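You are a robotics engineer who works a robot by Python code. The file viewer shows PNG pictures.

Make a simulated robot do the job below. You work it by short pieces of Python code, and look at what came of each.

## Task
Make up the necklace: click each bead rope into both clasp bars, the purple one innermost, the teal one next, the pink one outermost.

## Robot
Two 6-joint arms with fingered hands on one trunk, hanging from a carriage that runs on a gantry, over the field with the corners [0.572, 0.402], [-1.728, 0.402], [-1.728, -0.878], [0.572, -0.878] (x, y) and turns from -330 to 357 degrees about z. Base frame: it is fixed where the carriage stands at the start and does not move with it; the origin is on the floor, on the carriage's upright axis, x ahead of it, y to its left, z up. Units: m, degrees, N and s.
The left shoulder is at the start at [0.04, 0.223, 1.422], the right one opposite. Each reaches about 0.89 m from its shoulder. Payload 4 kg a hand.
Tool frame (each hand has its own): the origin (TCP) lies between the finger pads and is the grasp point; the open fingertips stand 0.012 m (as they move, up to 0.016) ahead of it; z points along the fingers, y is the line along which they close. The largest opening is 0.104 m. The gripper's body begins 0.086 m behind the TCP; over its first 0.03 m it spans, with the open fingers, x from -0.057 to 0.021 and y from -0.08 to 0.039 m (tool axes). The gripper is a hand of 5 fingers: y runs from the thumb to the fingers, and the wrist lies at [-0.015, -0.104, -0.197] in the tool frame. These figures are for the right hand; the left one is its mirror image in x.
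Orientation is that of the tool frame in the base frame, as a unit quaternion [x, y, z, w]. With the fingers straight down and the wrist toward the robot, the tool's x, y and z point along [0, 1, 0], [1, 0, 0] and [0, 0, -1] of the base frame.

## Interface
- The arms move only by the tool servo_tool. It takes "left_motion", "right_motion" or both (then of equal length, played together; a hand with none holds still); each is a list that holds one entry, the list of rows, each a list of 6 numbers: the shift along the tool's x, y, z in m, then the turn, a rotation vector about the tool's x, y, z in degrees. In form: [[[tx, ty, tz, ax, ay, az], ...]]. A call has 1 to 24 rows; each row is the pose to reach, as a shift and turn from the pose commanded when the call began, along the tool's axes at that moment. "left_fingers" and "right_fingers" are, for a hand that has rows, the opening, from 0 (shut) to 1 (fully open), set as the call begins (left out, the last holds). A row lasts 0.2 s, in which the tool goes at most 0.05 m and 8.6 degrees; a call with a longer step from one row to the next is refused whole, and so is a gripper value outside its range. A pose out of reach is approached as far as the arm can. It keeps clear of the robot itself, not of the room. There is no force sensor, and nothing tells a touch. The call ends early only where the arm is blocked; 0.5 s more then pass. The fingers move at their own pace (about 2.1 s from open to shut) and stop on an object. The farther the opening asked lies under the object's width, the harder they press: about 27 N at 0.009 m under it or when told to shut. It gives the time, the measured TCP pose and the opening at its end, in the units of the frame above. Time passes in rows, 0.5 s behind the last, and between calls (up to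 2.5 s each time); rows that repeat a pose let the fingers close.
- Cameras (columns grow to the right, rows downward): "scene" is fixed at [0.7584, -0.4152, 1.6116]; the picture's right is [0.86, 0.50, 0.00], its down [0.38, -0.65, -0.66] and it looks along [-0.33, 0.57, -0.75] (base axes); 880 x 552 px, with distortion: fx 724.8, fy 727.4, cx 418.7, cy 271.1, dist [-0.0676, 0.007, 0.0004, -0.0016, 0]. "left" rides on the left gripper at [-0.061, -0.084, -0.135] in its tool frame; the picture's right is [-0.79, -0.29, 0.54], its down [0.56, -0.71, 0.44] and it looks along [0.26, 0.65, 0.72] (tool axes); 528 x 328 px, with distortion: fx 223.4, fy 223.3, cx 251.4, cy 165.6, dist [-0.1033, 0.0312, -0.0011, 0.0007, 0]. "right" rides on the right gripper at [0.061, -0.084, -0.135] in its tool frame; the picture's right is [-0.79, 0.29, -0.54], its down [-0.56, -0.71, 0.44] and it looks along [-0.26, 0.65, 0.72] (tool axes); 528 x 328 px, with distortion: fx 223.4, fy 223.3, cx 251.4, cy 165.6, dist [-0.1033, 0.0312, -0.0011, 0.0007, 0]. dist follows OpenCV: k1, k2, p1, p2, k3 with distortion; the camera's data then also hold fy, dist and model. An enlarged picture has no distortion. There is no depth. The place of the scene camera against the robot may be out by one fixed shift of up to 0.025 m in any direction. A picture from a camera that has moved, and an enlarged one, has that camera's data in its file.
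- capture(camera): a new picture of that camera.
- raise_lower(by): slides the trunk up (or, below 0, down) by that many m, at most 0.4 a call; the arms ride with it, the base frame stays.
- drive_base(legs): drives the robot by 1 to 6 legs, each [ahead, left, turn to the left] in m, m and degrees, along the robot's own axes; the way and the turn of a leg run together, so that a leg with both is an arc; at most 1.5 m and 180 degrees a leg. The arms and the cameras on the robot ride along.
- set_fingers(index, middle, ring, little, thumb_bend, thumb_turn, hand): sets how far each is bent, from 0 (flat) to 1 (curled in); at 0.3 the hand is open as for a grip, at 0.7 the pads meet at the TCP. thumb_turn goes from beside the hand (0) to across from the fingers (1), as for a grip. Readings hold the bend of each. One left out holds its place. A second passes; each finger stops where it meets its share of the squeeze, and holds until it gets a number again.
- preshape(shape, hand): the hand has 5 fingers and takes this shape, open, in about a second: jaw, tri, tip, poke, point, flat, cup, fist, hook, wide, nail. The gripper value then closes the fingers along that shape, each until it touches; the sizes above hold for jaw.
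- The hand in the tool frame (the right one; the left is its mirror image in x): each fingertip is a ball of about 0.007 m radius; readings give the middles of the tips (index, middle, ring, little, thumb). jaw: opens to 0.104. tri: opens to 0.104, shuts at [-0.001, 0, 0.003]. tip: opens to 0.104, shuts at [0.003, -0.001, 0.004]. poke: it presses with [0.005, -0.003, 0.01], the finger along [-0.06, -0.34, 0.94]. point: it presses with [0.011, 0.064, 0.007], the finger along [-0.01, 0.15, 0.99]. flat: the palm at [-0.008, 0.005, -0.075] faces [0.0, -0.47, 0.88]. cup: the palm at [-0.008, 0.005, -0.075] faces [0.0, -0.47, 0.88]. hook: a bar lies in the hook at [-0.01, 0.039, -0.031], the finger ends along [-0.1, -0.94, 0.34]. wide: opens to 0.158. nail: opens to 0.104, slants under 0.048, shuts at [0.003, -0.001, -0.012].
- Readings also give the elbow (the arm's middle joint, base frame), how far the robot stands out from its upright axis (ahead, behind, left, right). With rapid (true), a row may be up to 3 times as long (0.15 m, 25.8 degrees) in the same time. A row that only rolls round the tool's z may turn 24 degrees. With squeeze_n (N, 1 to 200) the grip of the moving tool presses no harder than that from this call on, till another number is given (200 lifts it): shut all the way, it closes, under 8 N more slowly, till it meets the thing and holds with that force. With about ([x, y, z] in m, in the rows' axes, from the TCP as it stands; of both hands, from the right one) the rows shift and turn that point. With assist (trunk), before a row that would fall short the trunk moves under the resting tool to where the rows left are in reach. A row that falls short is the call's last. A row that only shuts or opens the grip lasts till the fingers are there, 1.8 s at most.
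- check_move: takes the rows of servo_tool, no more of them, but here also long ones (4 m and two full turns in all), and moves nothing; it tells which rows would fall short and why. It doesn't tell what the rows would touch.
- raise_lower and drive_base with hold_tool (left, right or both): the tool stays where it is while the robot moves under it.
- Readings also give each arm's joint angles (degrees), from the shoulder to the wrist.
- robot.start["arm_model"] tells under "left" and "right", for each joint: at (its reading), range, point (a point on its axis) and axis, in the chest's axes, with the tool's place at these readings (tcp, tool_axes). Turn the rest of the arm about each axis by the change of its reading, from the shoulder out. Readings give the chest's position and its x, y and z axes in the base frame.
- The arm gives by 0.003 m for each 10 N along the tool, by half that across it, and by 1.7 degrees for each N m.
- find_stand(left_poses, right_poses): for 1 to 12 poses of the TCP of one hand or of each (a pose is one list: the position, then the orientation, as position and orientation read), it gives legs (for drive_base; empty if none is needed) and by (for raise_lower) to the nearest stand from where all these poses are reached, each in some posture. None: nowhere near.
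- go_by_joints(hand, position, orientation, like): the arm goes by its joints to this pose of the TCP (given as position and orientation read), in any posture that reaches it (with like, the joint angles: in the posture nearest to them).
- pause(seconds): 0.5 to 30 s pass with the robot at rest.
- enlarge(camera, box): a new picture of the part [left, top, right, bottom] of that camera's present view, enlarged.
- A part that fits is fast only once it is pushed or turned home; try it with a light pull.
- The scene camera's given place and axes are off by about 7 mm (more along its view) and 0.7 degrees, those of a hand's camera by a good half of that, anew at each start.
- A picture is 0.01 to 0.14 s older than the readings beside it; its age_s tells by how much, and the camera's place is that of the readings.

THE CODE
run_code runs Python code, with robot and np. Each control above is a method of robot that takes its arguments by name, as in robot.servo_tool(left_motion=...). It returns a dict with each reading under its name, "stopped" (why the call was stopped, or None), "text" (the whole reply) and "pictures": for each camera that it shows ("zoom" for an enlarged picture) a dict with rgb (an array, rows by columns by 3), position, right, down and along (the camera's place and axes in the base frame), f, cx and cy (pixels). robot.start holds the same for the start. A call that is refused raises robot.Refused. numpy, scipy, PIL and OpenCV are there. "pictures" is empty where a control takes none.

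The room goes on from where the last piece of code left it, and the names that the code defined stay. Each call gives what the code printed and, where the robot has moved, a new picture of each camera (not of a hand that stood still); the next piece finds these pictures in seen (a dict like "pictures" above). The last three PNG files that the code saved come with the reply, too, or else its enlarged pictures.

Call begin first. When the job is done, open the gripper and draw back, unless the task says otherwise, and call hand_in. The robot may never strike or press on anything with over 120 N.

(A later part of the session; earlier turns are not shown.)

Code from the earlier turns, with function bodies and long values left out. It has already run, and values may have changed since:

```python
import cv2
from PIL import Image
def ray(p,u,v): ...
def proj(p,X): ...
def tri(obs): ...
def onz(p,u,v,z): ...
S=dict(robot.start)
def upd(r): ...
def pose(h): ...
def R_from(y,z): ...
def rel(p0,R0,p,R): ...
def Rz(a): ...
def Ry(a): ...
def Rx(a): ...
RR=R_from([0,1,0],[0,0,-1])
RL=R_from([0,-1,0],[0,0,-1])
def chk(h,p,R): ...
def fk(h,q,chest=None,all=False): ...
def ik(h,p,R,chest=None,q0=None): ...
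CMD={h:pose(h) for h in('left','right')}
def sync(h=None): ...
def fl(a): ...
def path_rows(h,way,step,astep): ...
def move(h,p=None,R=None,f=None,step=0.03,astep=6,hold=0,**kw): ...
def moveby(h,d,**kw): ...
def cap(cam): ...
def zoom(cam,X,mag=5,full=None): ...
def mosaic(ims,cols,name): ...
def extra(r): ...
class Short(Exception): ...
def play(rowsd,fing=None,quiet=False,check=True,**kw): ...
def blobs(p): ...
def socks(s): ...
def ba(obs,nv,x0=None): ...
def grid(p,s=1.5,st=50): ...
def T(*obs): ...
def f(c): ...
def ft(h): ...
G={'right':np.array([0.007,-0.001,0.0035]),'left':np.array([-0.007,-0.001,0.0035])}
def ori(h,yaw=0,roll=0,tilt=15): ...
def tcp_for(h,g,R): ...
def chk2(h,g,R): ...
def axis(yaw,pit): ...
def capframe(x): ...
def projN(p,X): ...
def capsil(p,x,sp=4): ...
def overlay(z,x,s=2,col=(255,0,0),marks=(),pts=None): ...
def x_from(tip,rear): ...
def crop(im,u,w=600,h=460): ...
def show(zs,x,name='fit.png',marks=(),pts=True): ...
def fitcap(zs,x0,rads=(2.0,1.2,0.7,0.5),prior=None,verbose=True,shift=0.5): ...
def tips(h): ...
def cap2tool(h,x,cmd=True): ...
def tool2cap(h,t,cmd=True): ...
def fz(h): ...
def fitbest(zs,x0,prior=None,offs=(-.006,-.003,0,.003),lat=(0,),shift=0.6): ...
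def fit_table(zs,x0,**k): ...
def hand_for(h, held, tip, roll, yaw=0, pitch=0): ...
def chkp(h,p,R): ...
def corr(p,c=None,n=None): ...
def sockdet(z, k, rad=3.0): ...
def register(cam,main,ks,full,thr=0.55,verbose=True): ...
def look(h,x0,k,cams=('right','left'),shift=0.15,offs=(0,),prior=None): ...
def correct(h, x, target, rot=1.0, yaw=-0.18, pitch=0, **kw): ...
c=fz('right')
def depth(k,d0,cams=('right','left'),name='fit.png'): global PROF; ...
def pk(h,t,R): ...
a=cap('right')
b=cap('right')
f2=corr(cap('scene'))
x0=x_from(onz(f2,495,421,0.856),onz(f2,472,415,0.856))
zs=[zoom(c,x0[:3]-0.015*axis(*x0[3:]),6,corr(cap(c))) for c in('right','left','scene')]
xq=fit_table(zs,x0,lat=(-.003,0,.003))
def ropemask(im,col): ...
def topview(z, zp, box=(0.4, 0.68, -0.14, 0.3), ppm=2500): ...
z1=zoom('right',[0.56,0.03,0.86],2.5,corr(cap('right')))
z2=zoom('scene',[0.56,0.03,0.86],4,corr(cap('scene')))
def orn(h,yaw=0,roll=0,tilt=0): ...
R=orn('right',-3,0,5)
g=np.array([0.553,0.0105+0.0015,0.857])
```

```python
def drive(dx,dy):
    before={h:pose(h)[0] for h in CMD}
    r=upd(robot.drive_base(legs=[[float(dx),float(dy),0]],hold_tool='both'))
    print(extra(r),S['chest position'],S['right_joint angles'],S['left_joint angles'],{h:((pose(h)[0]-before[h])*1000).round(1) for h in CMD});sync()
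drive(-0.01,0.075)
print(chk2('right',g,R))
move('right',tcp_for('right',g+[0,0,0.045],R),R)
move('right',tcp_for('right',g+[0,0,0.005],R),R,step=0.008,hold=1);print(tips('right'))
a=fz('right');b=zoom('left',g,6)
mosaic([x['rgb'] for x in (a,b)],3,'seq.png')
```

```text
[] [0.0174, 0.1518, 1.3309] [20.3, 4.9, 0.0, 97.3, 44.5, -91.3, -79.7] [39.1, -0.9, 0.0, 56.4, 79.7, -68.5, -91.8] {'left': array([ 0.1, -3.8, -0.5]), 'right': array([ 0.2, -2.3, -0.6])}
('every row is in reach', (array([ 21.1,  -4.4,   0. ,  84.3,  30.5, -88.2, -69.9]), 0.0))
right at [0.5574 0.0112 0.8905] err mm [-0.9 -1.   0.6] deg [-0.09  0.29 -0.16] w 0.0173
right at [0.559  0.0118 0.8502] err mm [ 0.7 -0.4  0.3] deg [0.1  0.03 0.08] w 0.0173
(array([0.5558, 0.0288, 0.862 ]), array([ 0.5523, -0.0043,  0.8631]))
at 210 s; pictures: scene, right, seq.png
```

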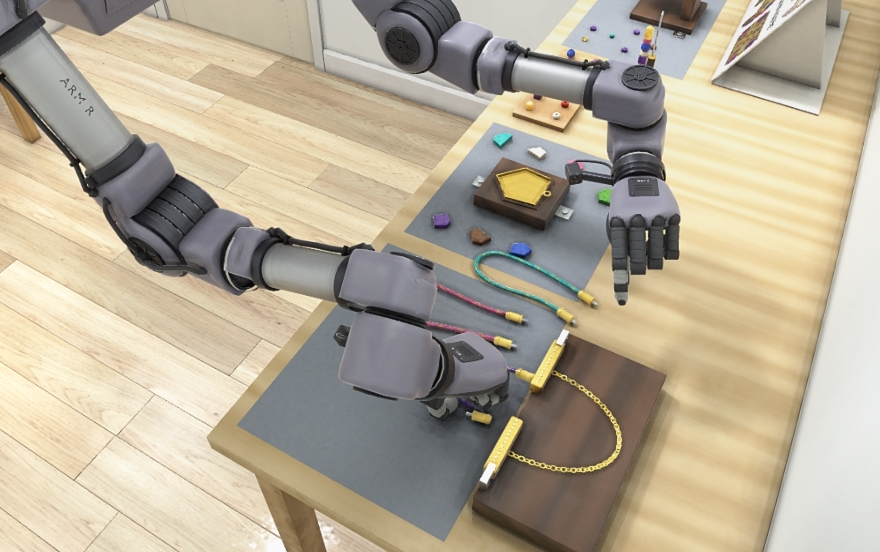

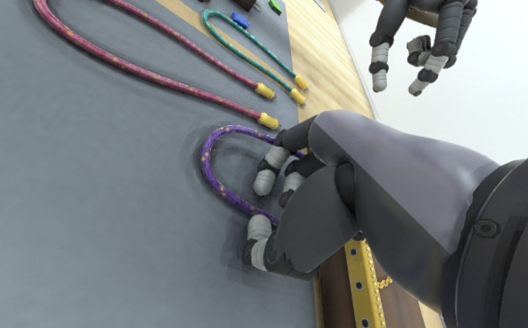

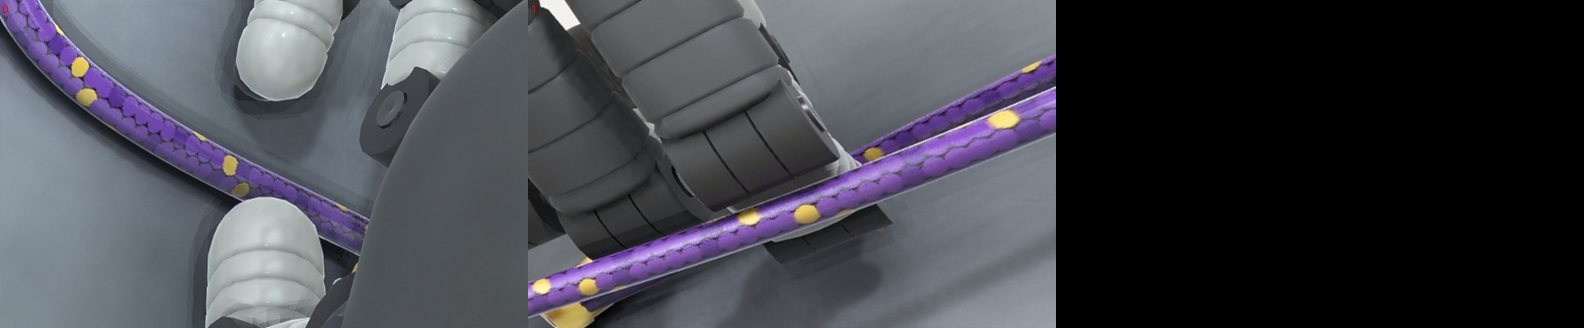

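```python
moveby('right',[0,-0.001,-0.0065],step=0.002,hold=1);print(tips('right'))
a=fz('right')
move('right',f=0,hold=3,squeeze_n=5);print(ft('right'))
b=fz('right')
moveby('right',[-0.004,-0.008,0.012],step=0.004,hold=1);print(ft('right'))
c=fz('right')
mosaic([x['rgb'] for x in (a,b,c)],3,'seq.png')
```

```text
right at [0.559  0.0119 0.8453] err mm [0.7 0.7 1.9] deg [ 0.1   0.03 -0.03] w 0.0176
(array([0.5558, 0.0288, 0.8571]), array([ 0.5523, -0.0041,  0.8582]))
right at [0.5588 0.0116 0.8462] err mm [0.5 0.4 2.8] deg [ 0.11  0.03 -0.15] w 0.0
idx [  6.    4.8 -11. ] thumb [  1.5  -9.9 -11.6] bend [0.75, 0.93, 0.95, 0.96, 0.53, 1.0] w 0.0
right at [0.5559 0.0028 0.8562] err mm [ 1.6 -0.4  0.8] deg [ 0.08 -0.08 -0.03] w 0.0
idx [  6.    4.8 -11. ] thumb [  0.8 -10.5 -12.6] bend [0.75, 1.0, 1.0, 1.0, 0.52, 1.0] w 0.0
at 214 s; pictures: scene, right, seq.png
```

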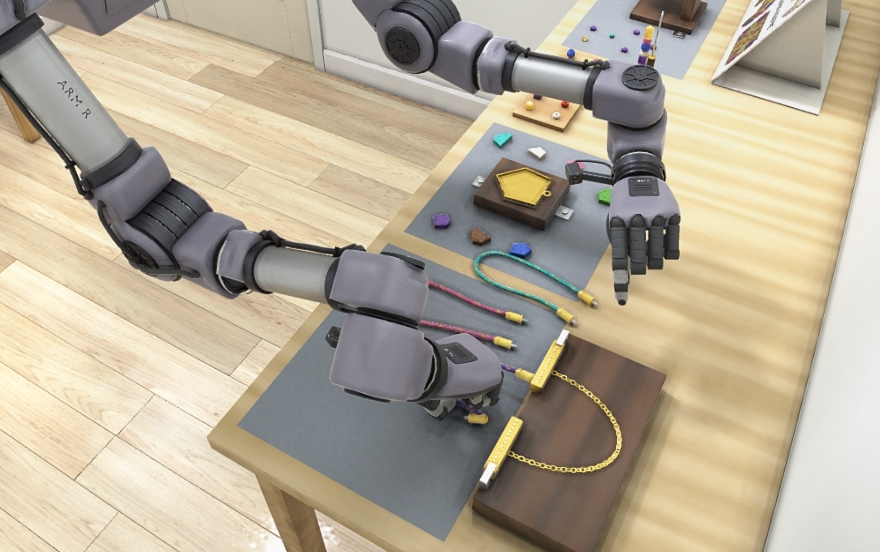

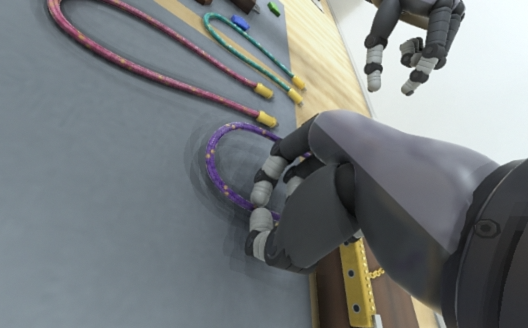

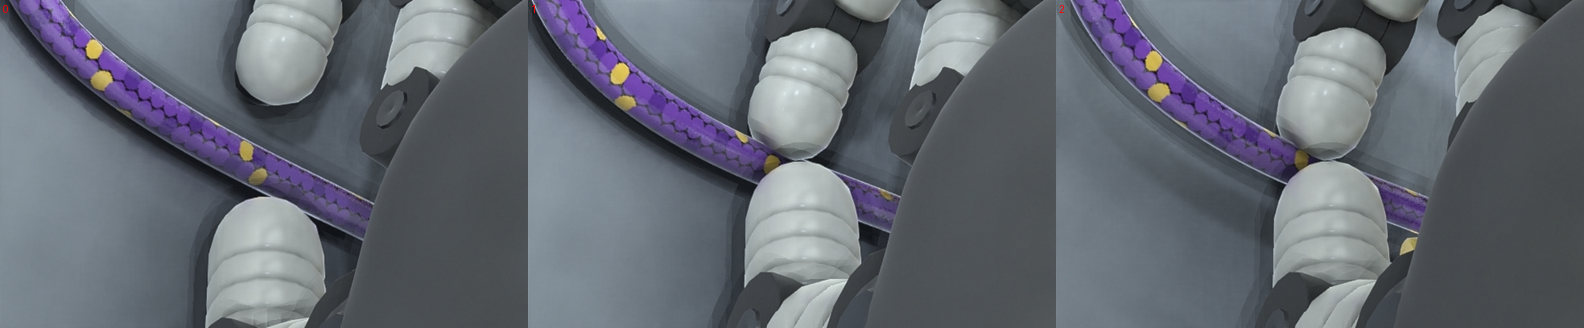

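```python
R=orn('right',-15,0,10)
move('right',tcp_for('right',[0.545,-0.015,0.895],R),R,step=0.006,astep=2,hold=2);print(ft('right'))
fs=corr(cap('scene'));z1=zoom('scene',[0.57,0.0,0.87],5,fs);z2=zoom('left',[0.57,0.0,0.87],4,corr(cap('left')));z3=fz('right')
mosaic([x['rgb'] for x in (z1,z2,z3)],2,'seq.png')
```

```text
right at [ 0.5509 -0.0146  0.884 ] err mm [-0.4  1.6  0.6] deg [ 0.02 -0.34 -0.18] w 0.0
idx [  6.    4.8 -11. ] thumb [  1.2 -10.  -12.7] bend [0.75, 1.0, 1.0, 1.0, 0.52, 1.0] w 0.0
at 216 s; pictures: scene, right, seq.png
```

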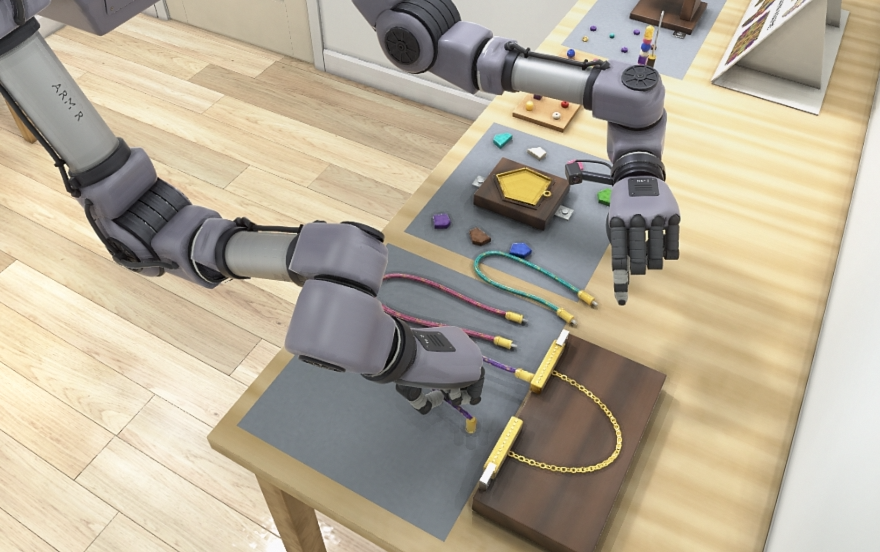

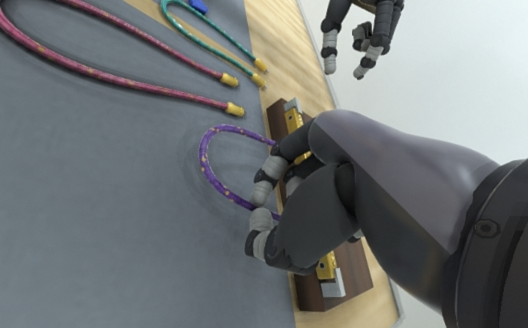

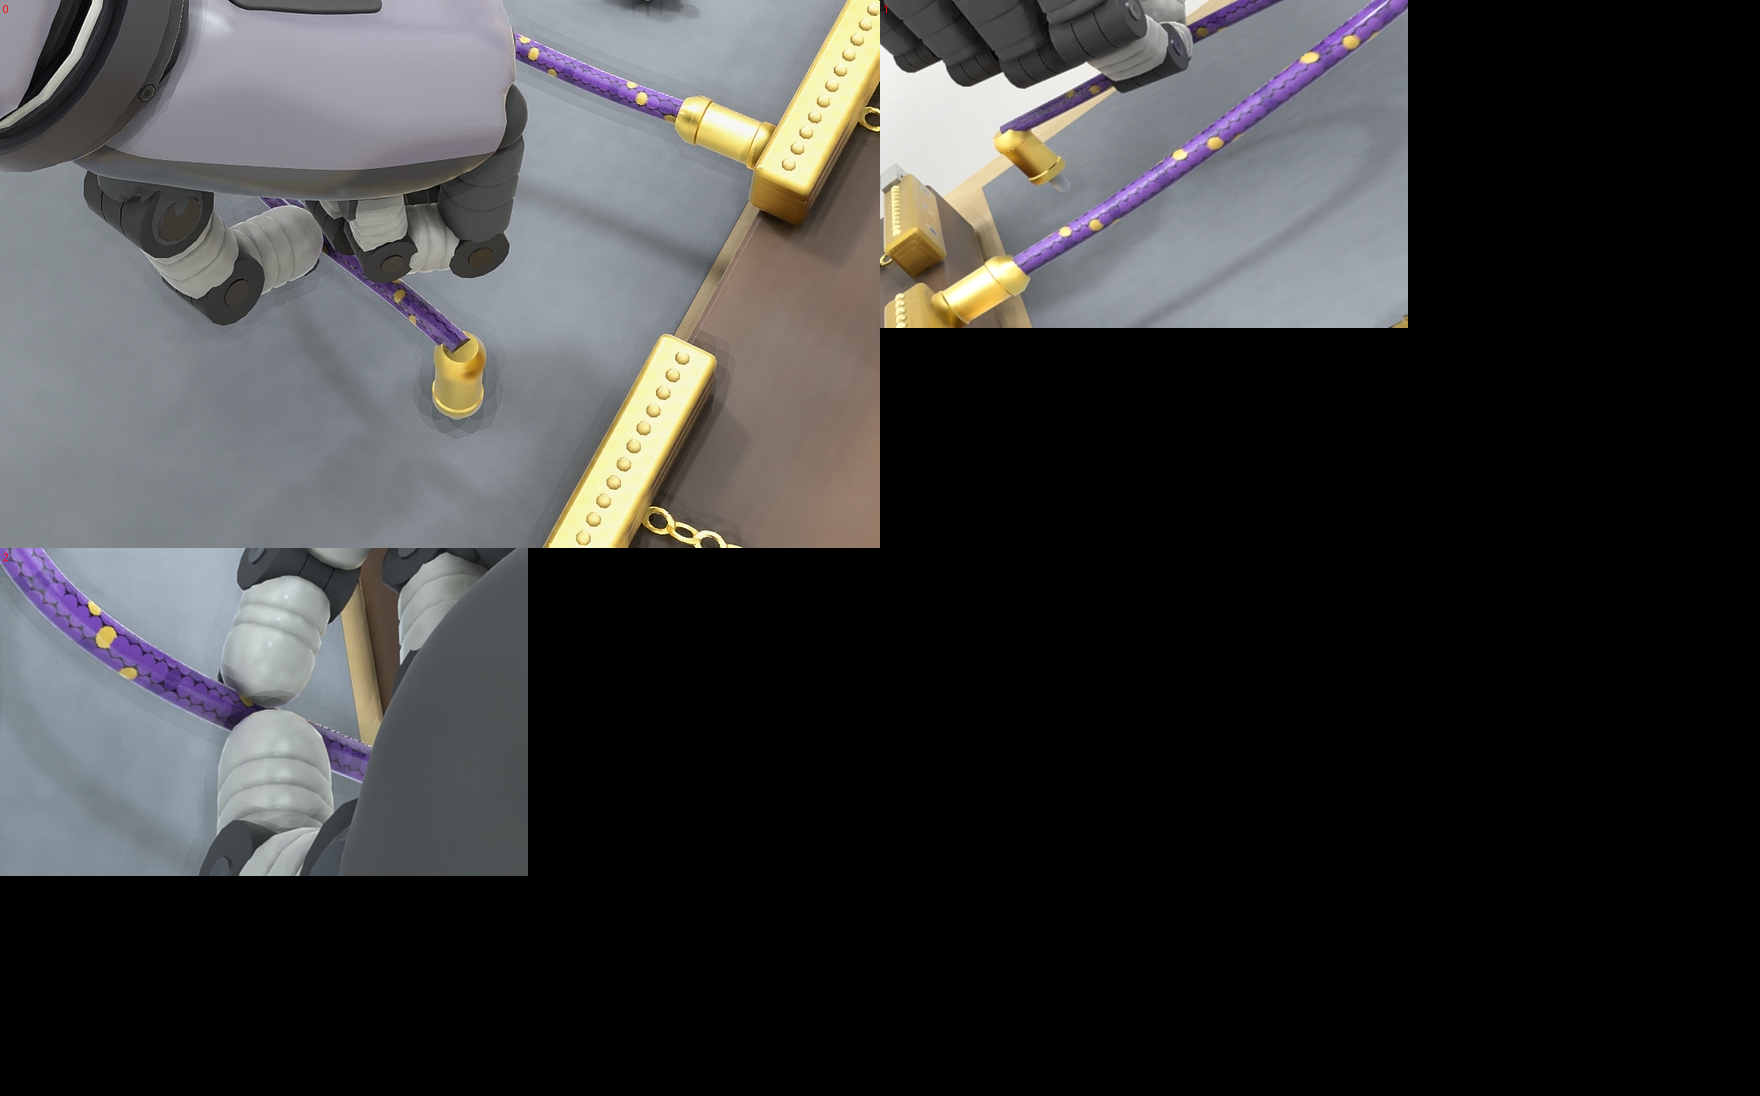

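```python
print(tri([(corr(z1),459,347),(corr(z2),1006-880,134)]),tri([(corr(z1),458,412),(corr(z2),1066-880,189)]))
R2=orn('right',-22,0,8);R3=orn('right',-28,0,5)
way=[(tcp_for('right',[0.545,-0.015,0.889],R),R),(tcp_for('right',[0.536,-0.013,0.886],R),R),(tcp_for('right',[0.526,-0.010,0.877],R2),R2),(tcp_for('right',[0.520,-0.008,0.861],R3),R3)]
rows=path_rows('right',way,0.003,2);play({'right':rows+[rows[-1]]});print(ft('right'))
fs=corr(cap('scene'));z1=zoom('scene',[0.56,0.0,0.86],5,fs);z2=zoom('left',[0.56,0.0,0.86],4,corr(cap('left')));z3=fz('right')
mosaic([x['rgb'] for x in (z1,z2,z3)],2,'seq.png')
```

```text
(array([ 0.5891, -0.0285,  0.8948]), [0.0002, 0.0002]) (array([ 0.5895, -0.0284,  0.8667]), [0.0006, 0.0006])
right at [ 0.5253 -0.0106  0.8492] err mm [ 0.4 -0.5  0.3] deg [ 0.22 -0.17  0.03] w 0.0
idx [  6.    4.8 -11. ] thumb [  1.2 -10.  -12.7] bend [0.75, 1.0, 1.0, 1.0, 0.52, 1.0] w 0.0
at 220 s; pictures: scene, right, seq.png
```

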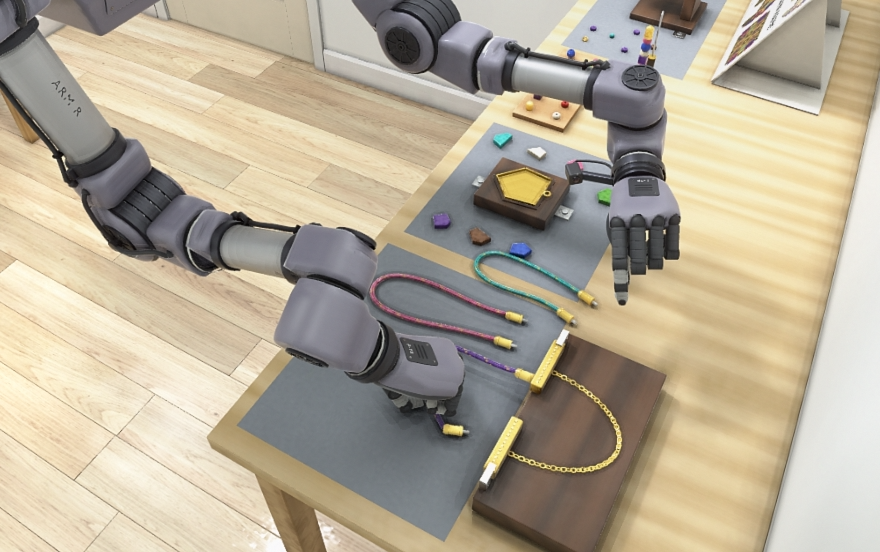

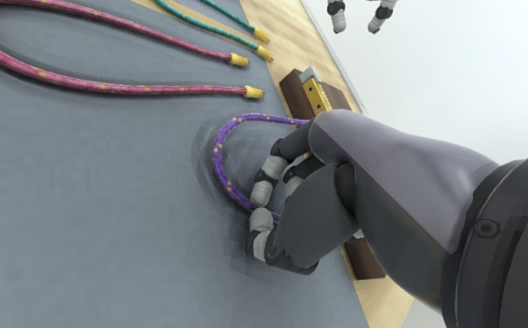

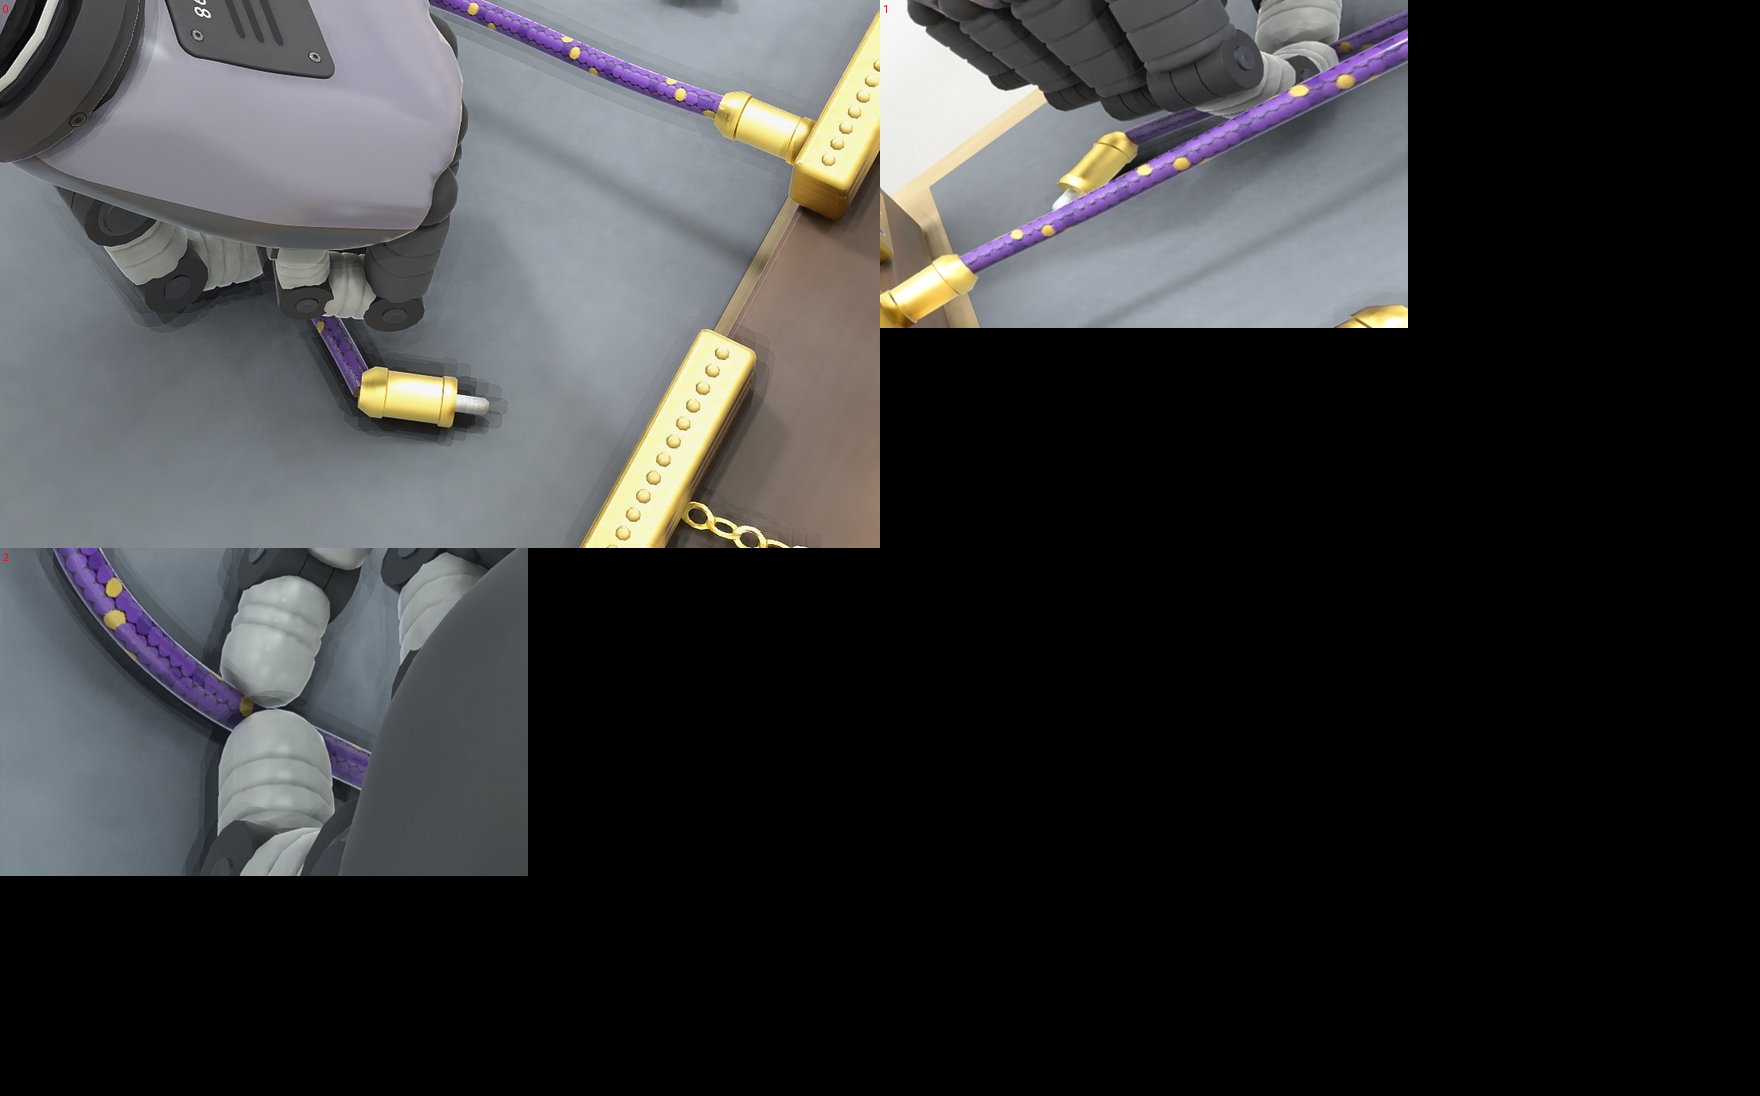

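```python
def sc_cap(x0,lat=(-.003,0,.003),cams=('scene',)):
    zs=[zoom(c,x0[:3]-0.015*axis(*x0[3:]),6,corr(cap(c))) for c in cams]
    return fit_table(zs,x0,lat=lat),zs
p1=corr(z1);x0=x_from(onz(p1,489,407,0.856),onz(p1,360,390,0.856))
xq,zs=sc_cap(x0)
moveby('right',[0,0,-0.003],step=0.002)
for f_ in (0.08,0.15):
    move('right',f=f_,hold=5,quiet=True);print(ft('right'))
    xq,zs=sc_cap(xq)
mosaic([zoom('scene',[0.55,0.0,0.86],5,fs)['rgb'],fz('right')['rgb']],2,'seq.png')
```

```text
tip [ 0.5861 -0.0237  0.8559] yaw 20.0 pitch 0.2 n [118] med mm 0.14 dr -0.16 shift [[0.02, 0.07]]
right at [ 0.5241 -0.0095  0.847 ] err mm [-0.8  0.6  1.1] deg [ 0.07 -0.23  0.02] w 0.0
idx [  6.8  11.5 -12.4] thumb [ -0.3 -11.9 -12.7] bend [0.74, 0.93, 0.95, 0.96, 0.51, 1.0] w 8.4
tip [ 0.5809 -0.0243  0.8559] yaw 27.9 pitch -0.1 n [119] med mm 0.11 dr -0.18 shift [[-0.01, 0.08]]
idx [  7.5  13.9 -12.5] thumb [ -0.4 -14.9 -12.7] bend [0.73, 0.93, 0.95, 0.96, 0.5, 1.0] w 13.4
tip [ 0.581  -0.0234  0.8559] yaw 27.7 pitch -0.1 n [119] med mm 0.11 dr -0.18 shift [[-0.01, 0.07]]
at 224 s; pictures: scene, right, seq.png
```

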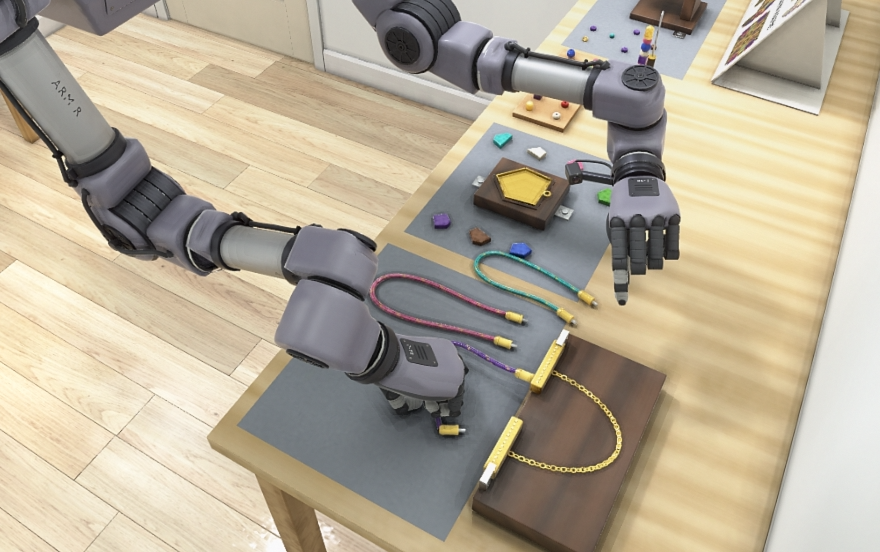

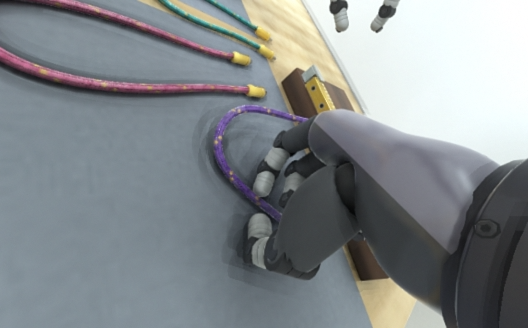

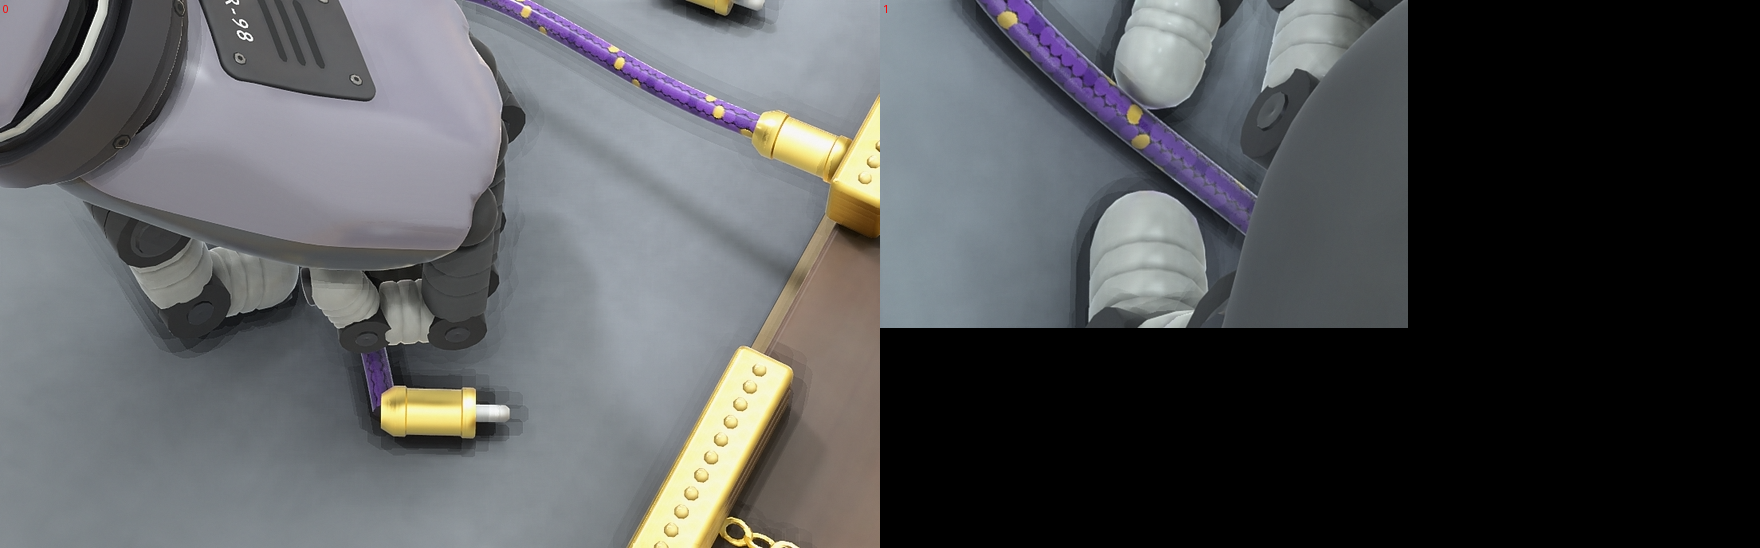

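```python
for f_ in (0.22,0.29):
    move('right',f=f_,hold=5,quiet=True);print(ft('right'),tips('right'))
    xq,zs=sc_cap(xq)
mosaic([zoom('scene',[0.55,0.0,0.86],5,fs)['rgb'],fz('right')['rgb']],2,'seq.png')
```

```text
idx [  7.6  18.3 -12. ] thumb [ -0.8 -18.3 -12.9] bend [0.71, 0.93, 0.95, 0.96, 0.5, 1.0] w 20.7 (array([0.5297, 0.0097, 0.8588]), array([ 0.5114, -0.0231,  0.8596]))
tip [ 0.5863 -0.02    0.8559] yaw 23.9 pitch -0.1 n [118] med mm 0.10 dr -0.19 shift [[-0.01, 0.08]]
idx [  8.9  21.4 -11. ] thumb [  0.1 -23.1 -12.3] bend [0.7, 0.93, 0.95, 0.96, 0.5, 1.0] w 28.8 (array([0.5309, 0.0128, 0.8578]), array([ 0.5076, -0.0261,  0.8588]))
tip [ 0.5901 -0.0174  0.8559] yaw 21.3 pitch 0.0 n [121] med mm 0.12 dr -0.17 shift [[-0.0, 0.06]]
at 227 s; pictures: scene, right, seq.png
```

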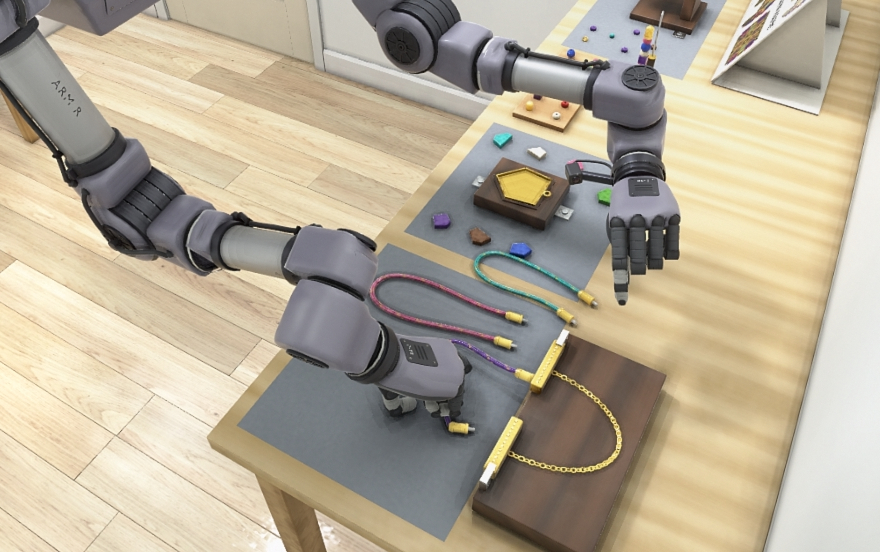

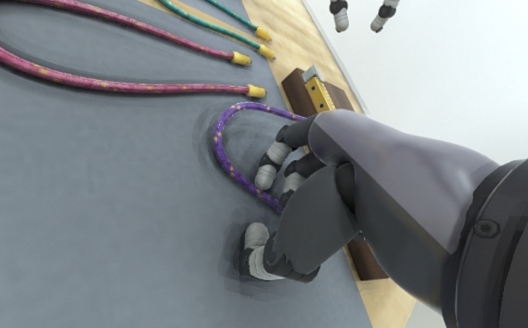

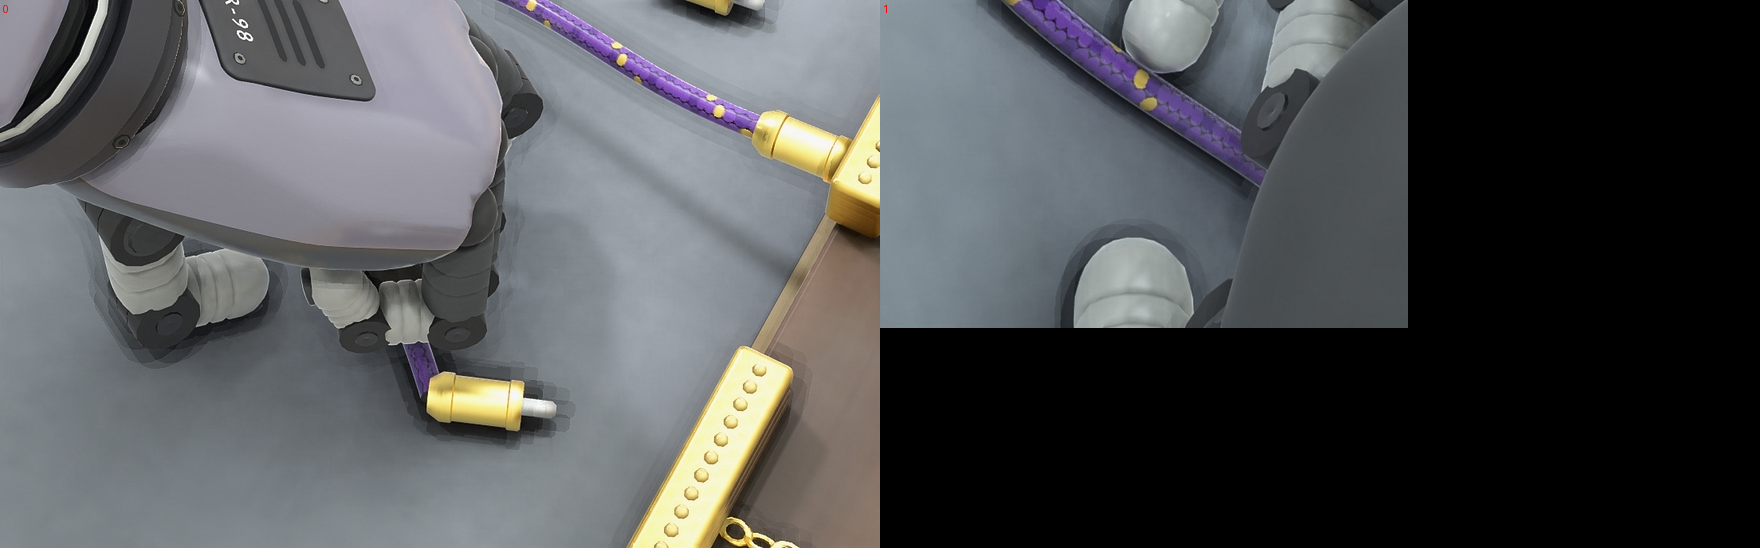

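```python
IX=np.array([0.0083,0.0218,-0.0118])
p,R=CMD['right'];i0=p+R.apply(IX);print(i0)
i1=np.array([0.5600,-0.0155,0.8590])
rows=[]
for t in np.linspace(0,1,15)[1:]:
    Rt=orn('right',-28+t*36,0,5);it=i0+(i1-i0)*t;it[2]=0.8590
    rows.append((it-Rt.apply(IX),Rt))
play({'right':rows+[rows[-1]]});print(ft('right'),tips('right'))
z1=zoom('scene',[0.57,-0.02,0.86],6,fs);z2=zoom('left',[0.57,-0.02,0.86],6,corr(cap('left')));z3=fz('right')
mosaic([x['rgb'] for x in (z1,z2,z3)],2,'seq.png')
```

```text
[0.5324 0.0122 0.8574]
right at [ 0.567  -0.0374  0.8485] err mm [0.  0.5 1. ] deg [ 0.08 -0.25 -0.31] w 0.0304
idx [  8.   20.8 -12.3] thumb [  0.1 -23.1 -12.3] bend [0.7, 0.93, 0.95, 0.96, 0.5, 1.0] w 30.4 (array([ 0.5602, -0.016 ,  0.8605]), array([ 0.5633, -0.0605,  0.8602]))
at 231 s; pictures: scene, right, seq.png
```

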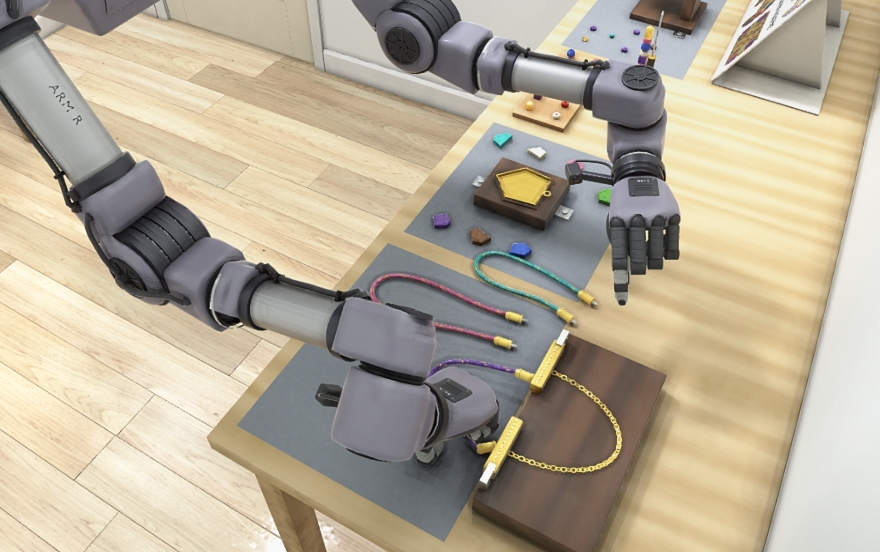

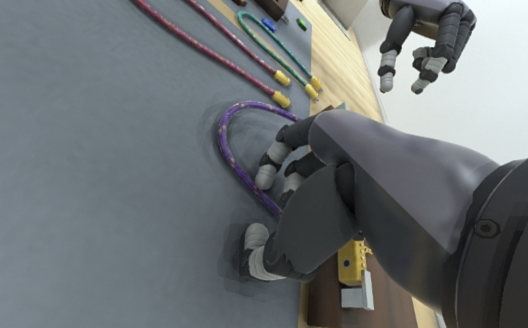

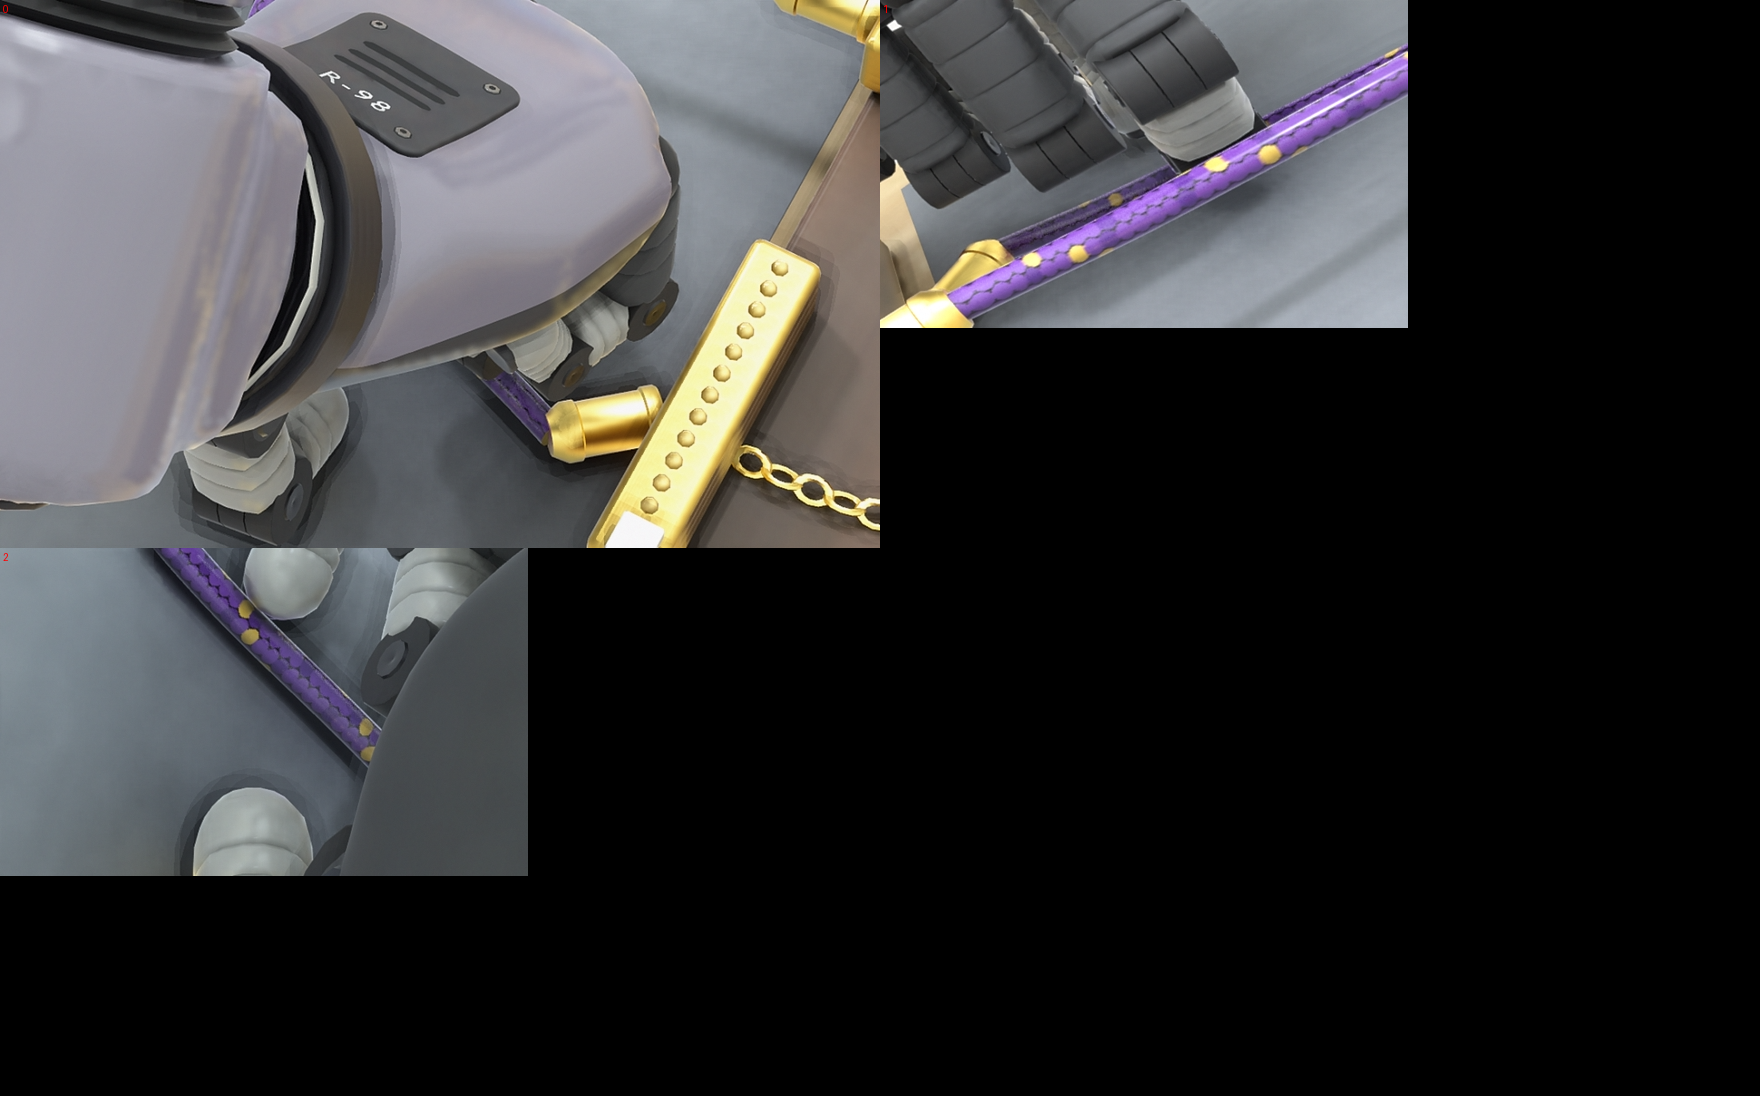

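```python
yaw_now=8
def idx_to(i1,yaw1,tilt=5,step=0.004,z=0.8585):
    global yaw_now
    p,R=CMD['right'];i0=p+R.apply(IX);i1=np.r_[i1,z];n=int(max(np.linalg.norm(i1-i0)/step,abs(yaw1-yaw_now)/3,1))+1
    rows=[]
    for t in np.linspace(0,1,n+1)[1:]:
        Rt=orn('right',yaw_now+t*(yaw1-yaw_now),0,tilt);it=i0+(i1-i0)*t
        rows.append((it-Rt.apply(IX),Rt))
    play({'right':rows+[rows[-1]]});yaw_now=yaw1
def views(c,mag=5):
    z1=zoom('scene',c,mag,fs);z2=zoom('left',c,mag,corr(cap('left')));z3=zoom('right',c,3,corr(cap('right')))
    M=Image.new('RGB',(880+528,656));M.paste(Image.fromarray(z1['rgb']),(0,0));M.paste(Image.fromarray(z2['rgb']),(880,0));M.paste(Image.fromarray(z3['rgb']),(880,328));M.save('seq.png')
    return z1,z2,z3
idx_to([0.535,-0.035],-30)
idx_to([0.535,-0.075],-50)
zz=views([0.55,-0.08,0.856],4)
```

```text
right at [ 0.5269 -0.0569  0.848 ] err mm [0.2 0.1 1. ] deg [ 0.3  -0.23 -0.33] w 0.0304
right at [ 0.5201 -0.0924  0.8482] err mm [0.4 0.4 1.2] deg [ 0.22 -0.21 -0.31] w 0.0308
at 236 s; pictures: scene, right, seq.png
```

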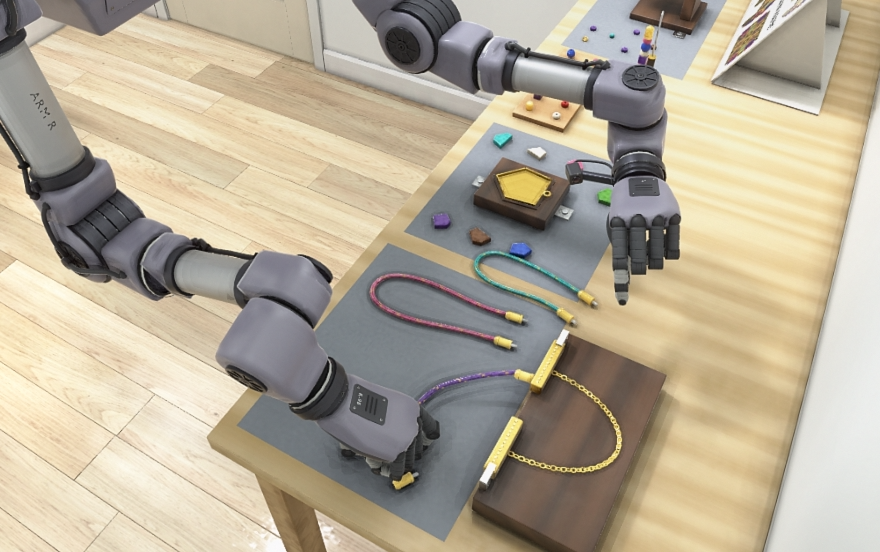

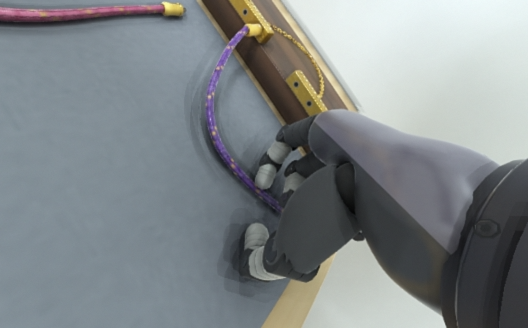

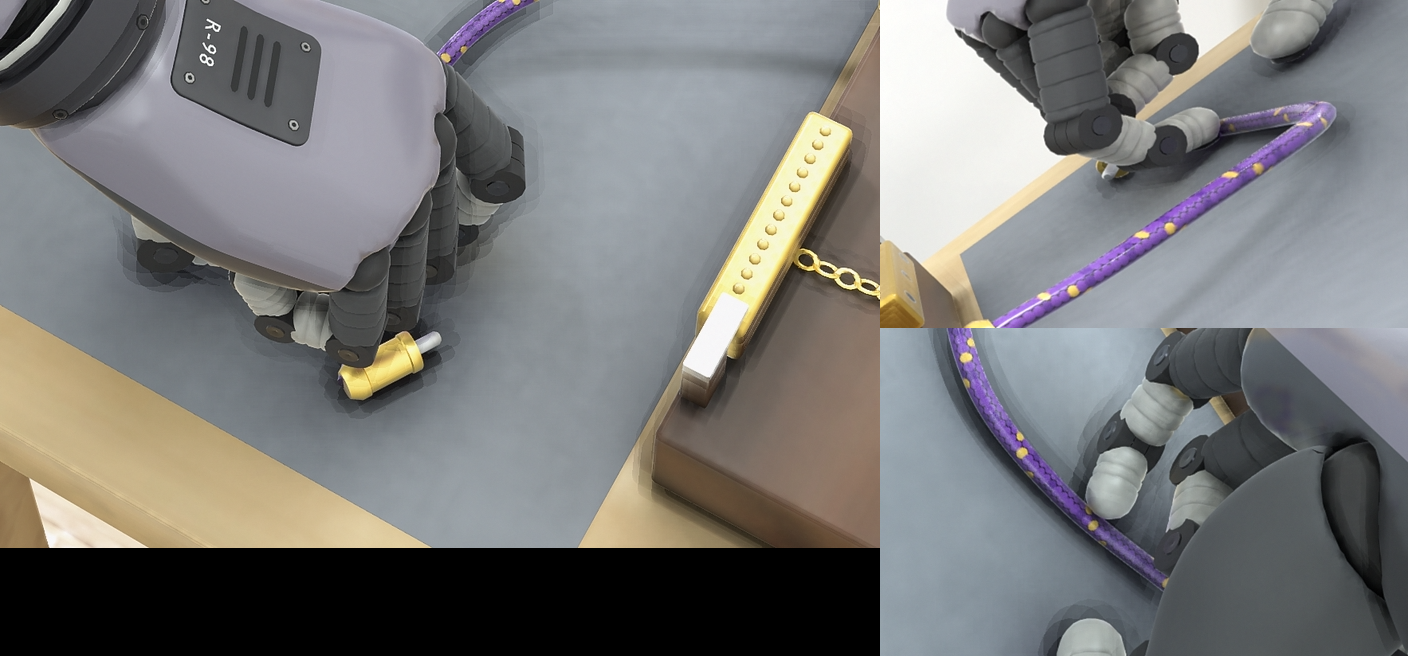

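```python
idx_to([0.535,-0.100],-58,step=0.003)
zz=views([0.55,-0.10,0.856],4)
```

```text
right at [ 0.5159 -0.1137  0.8474] err mm [-1.5  1.8  0.4] deg [ 0.41 -0.09 -0.08] w 0.0307
at 239 s; pictures: scene, right, seq.png
```

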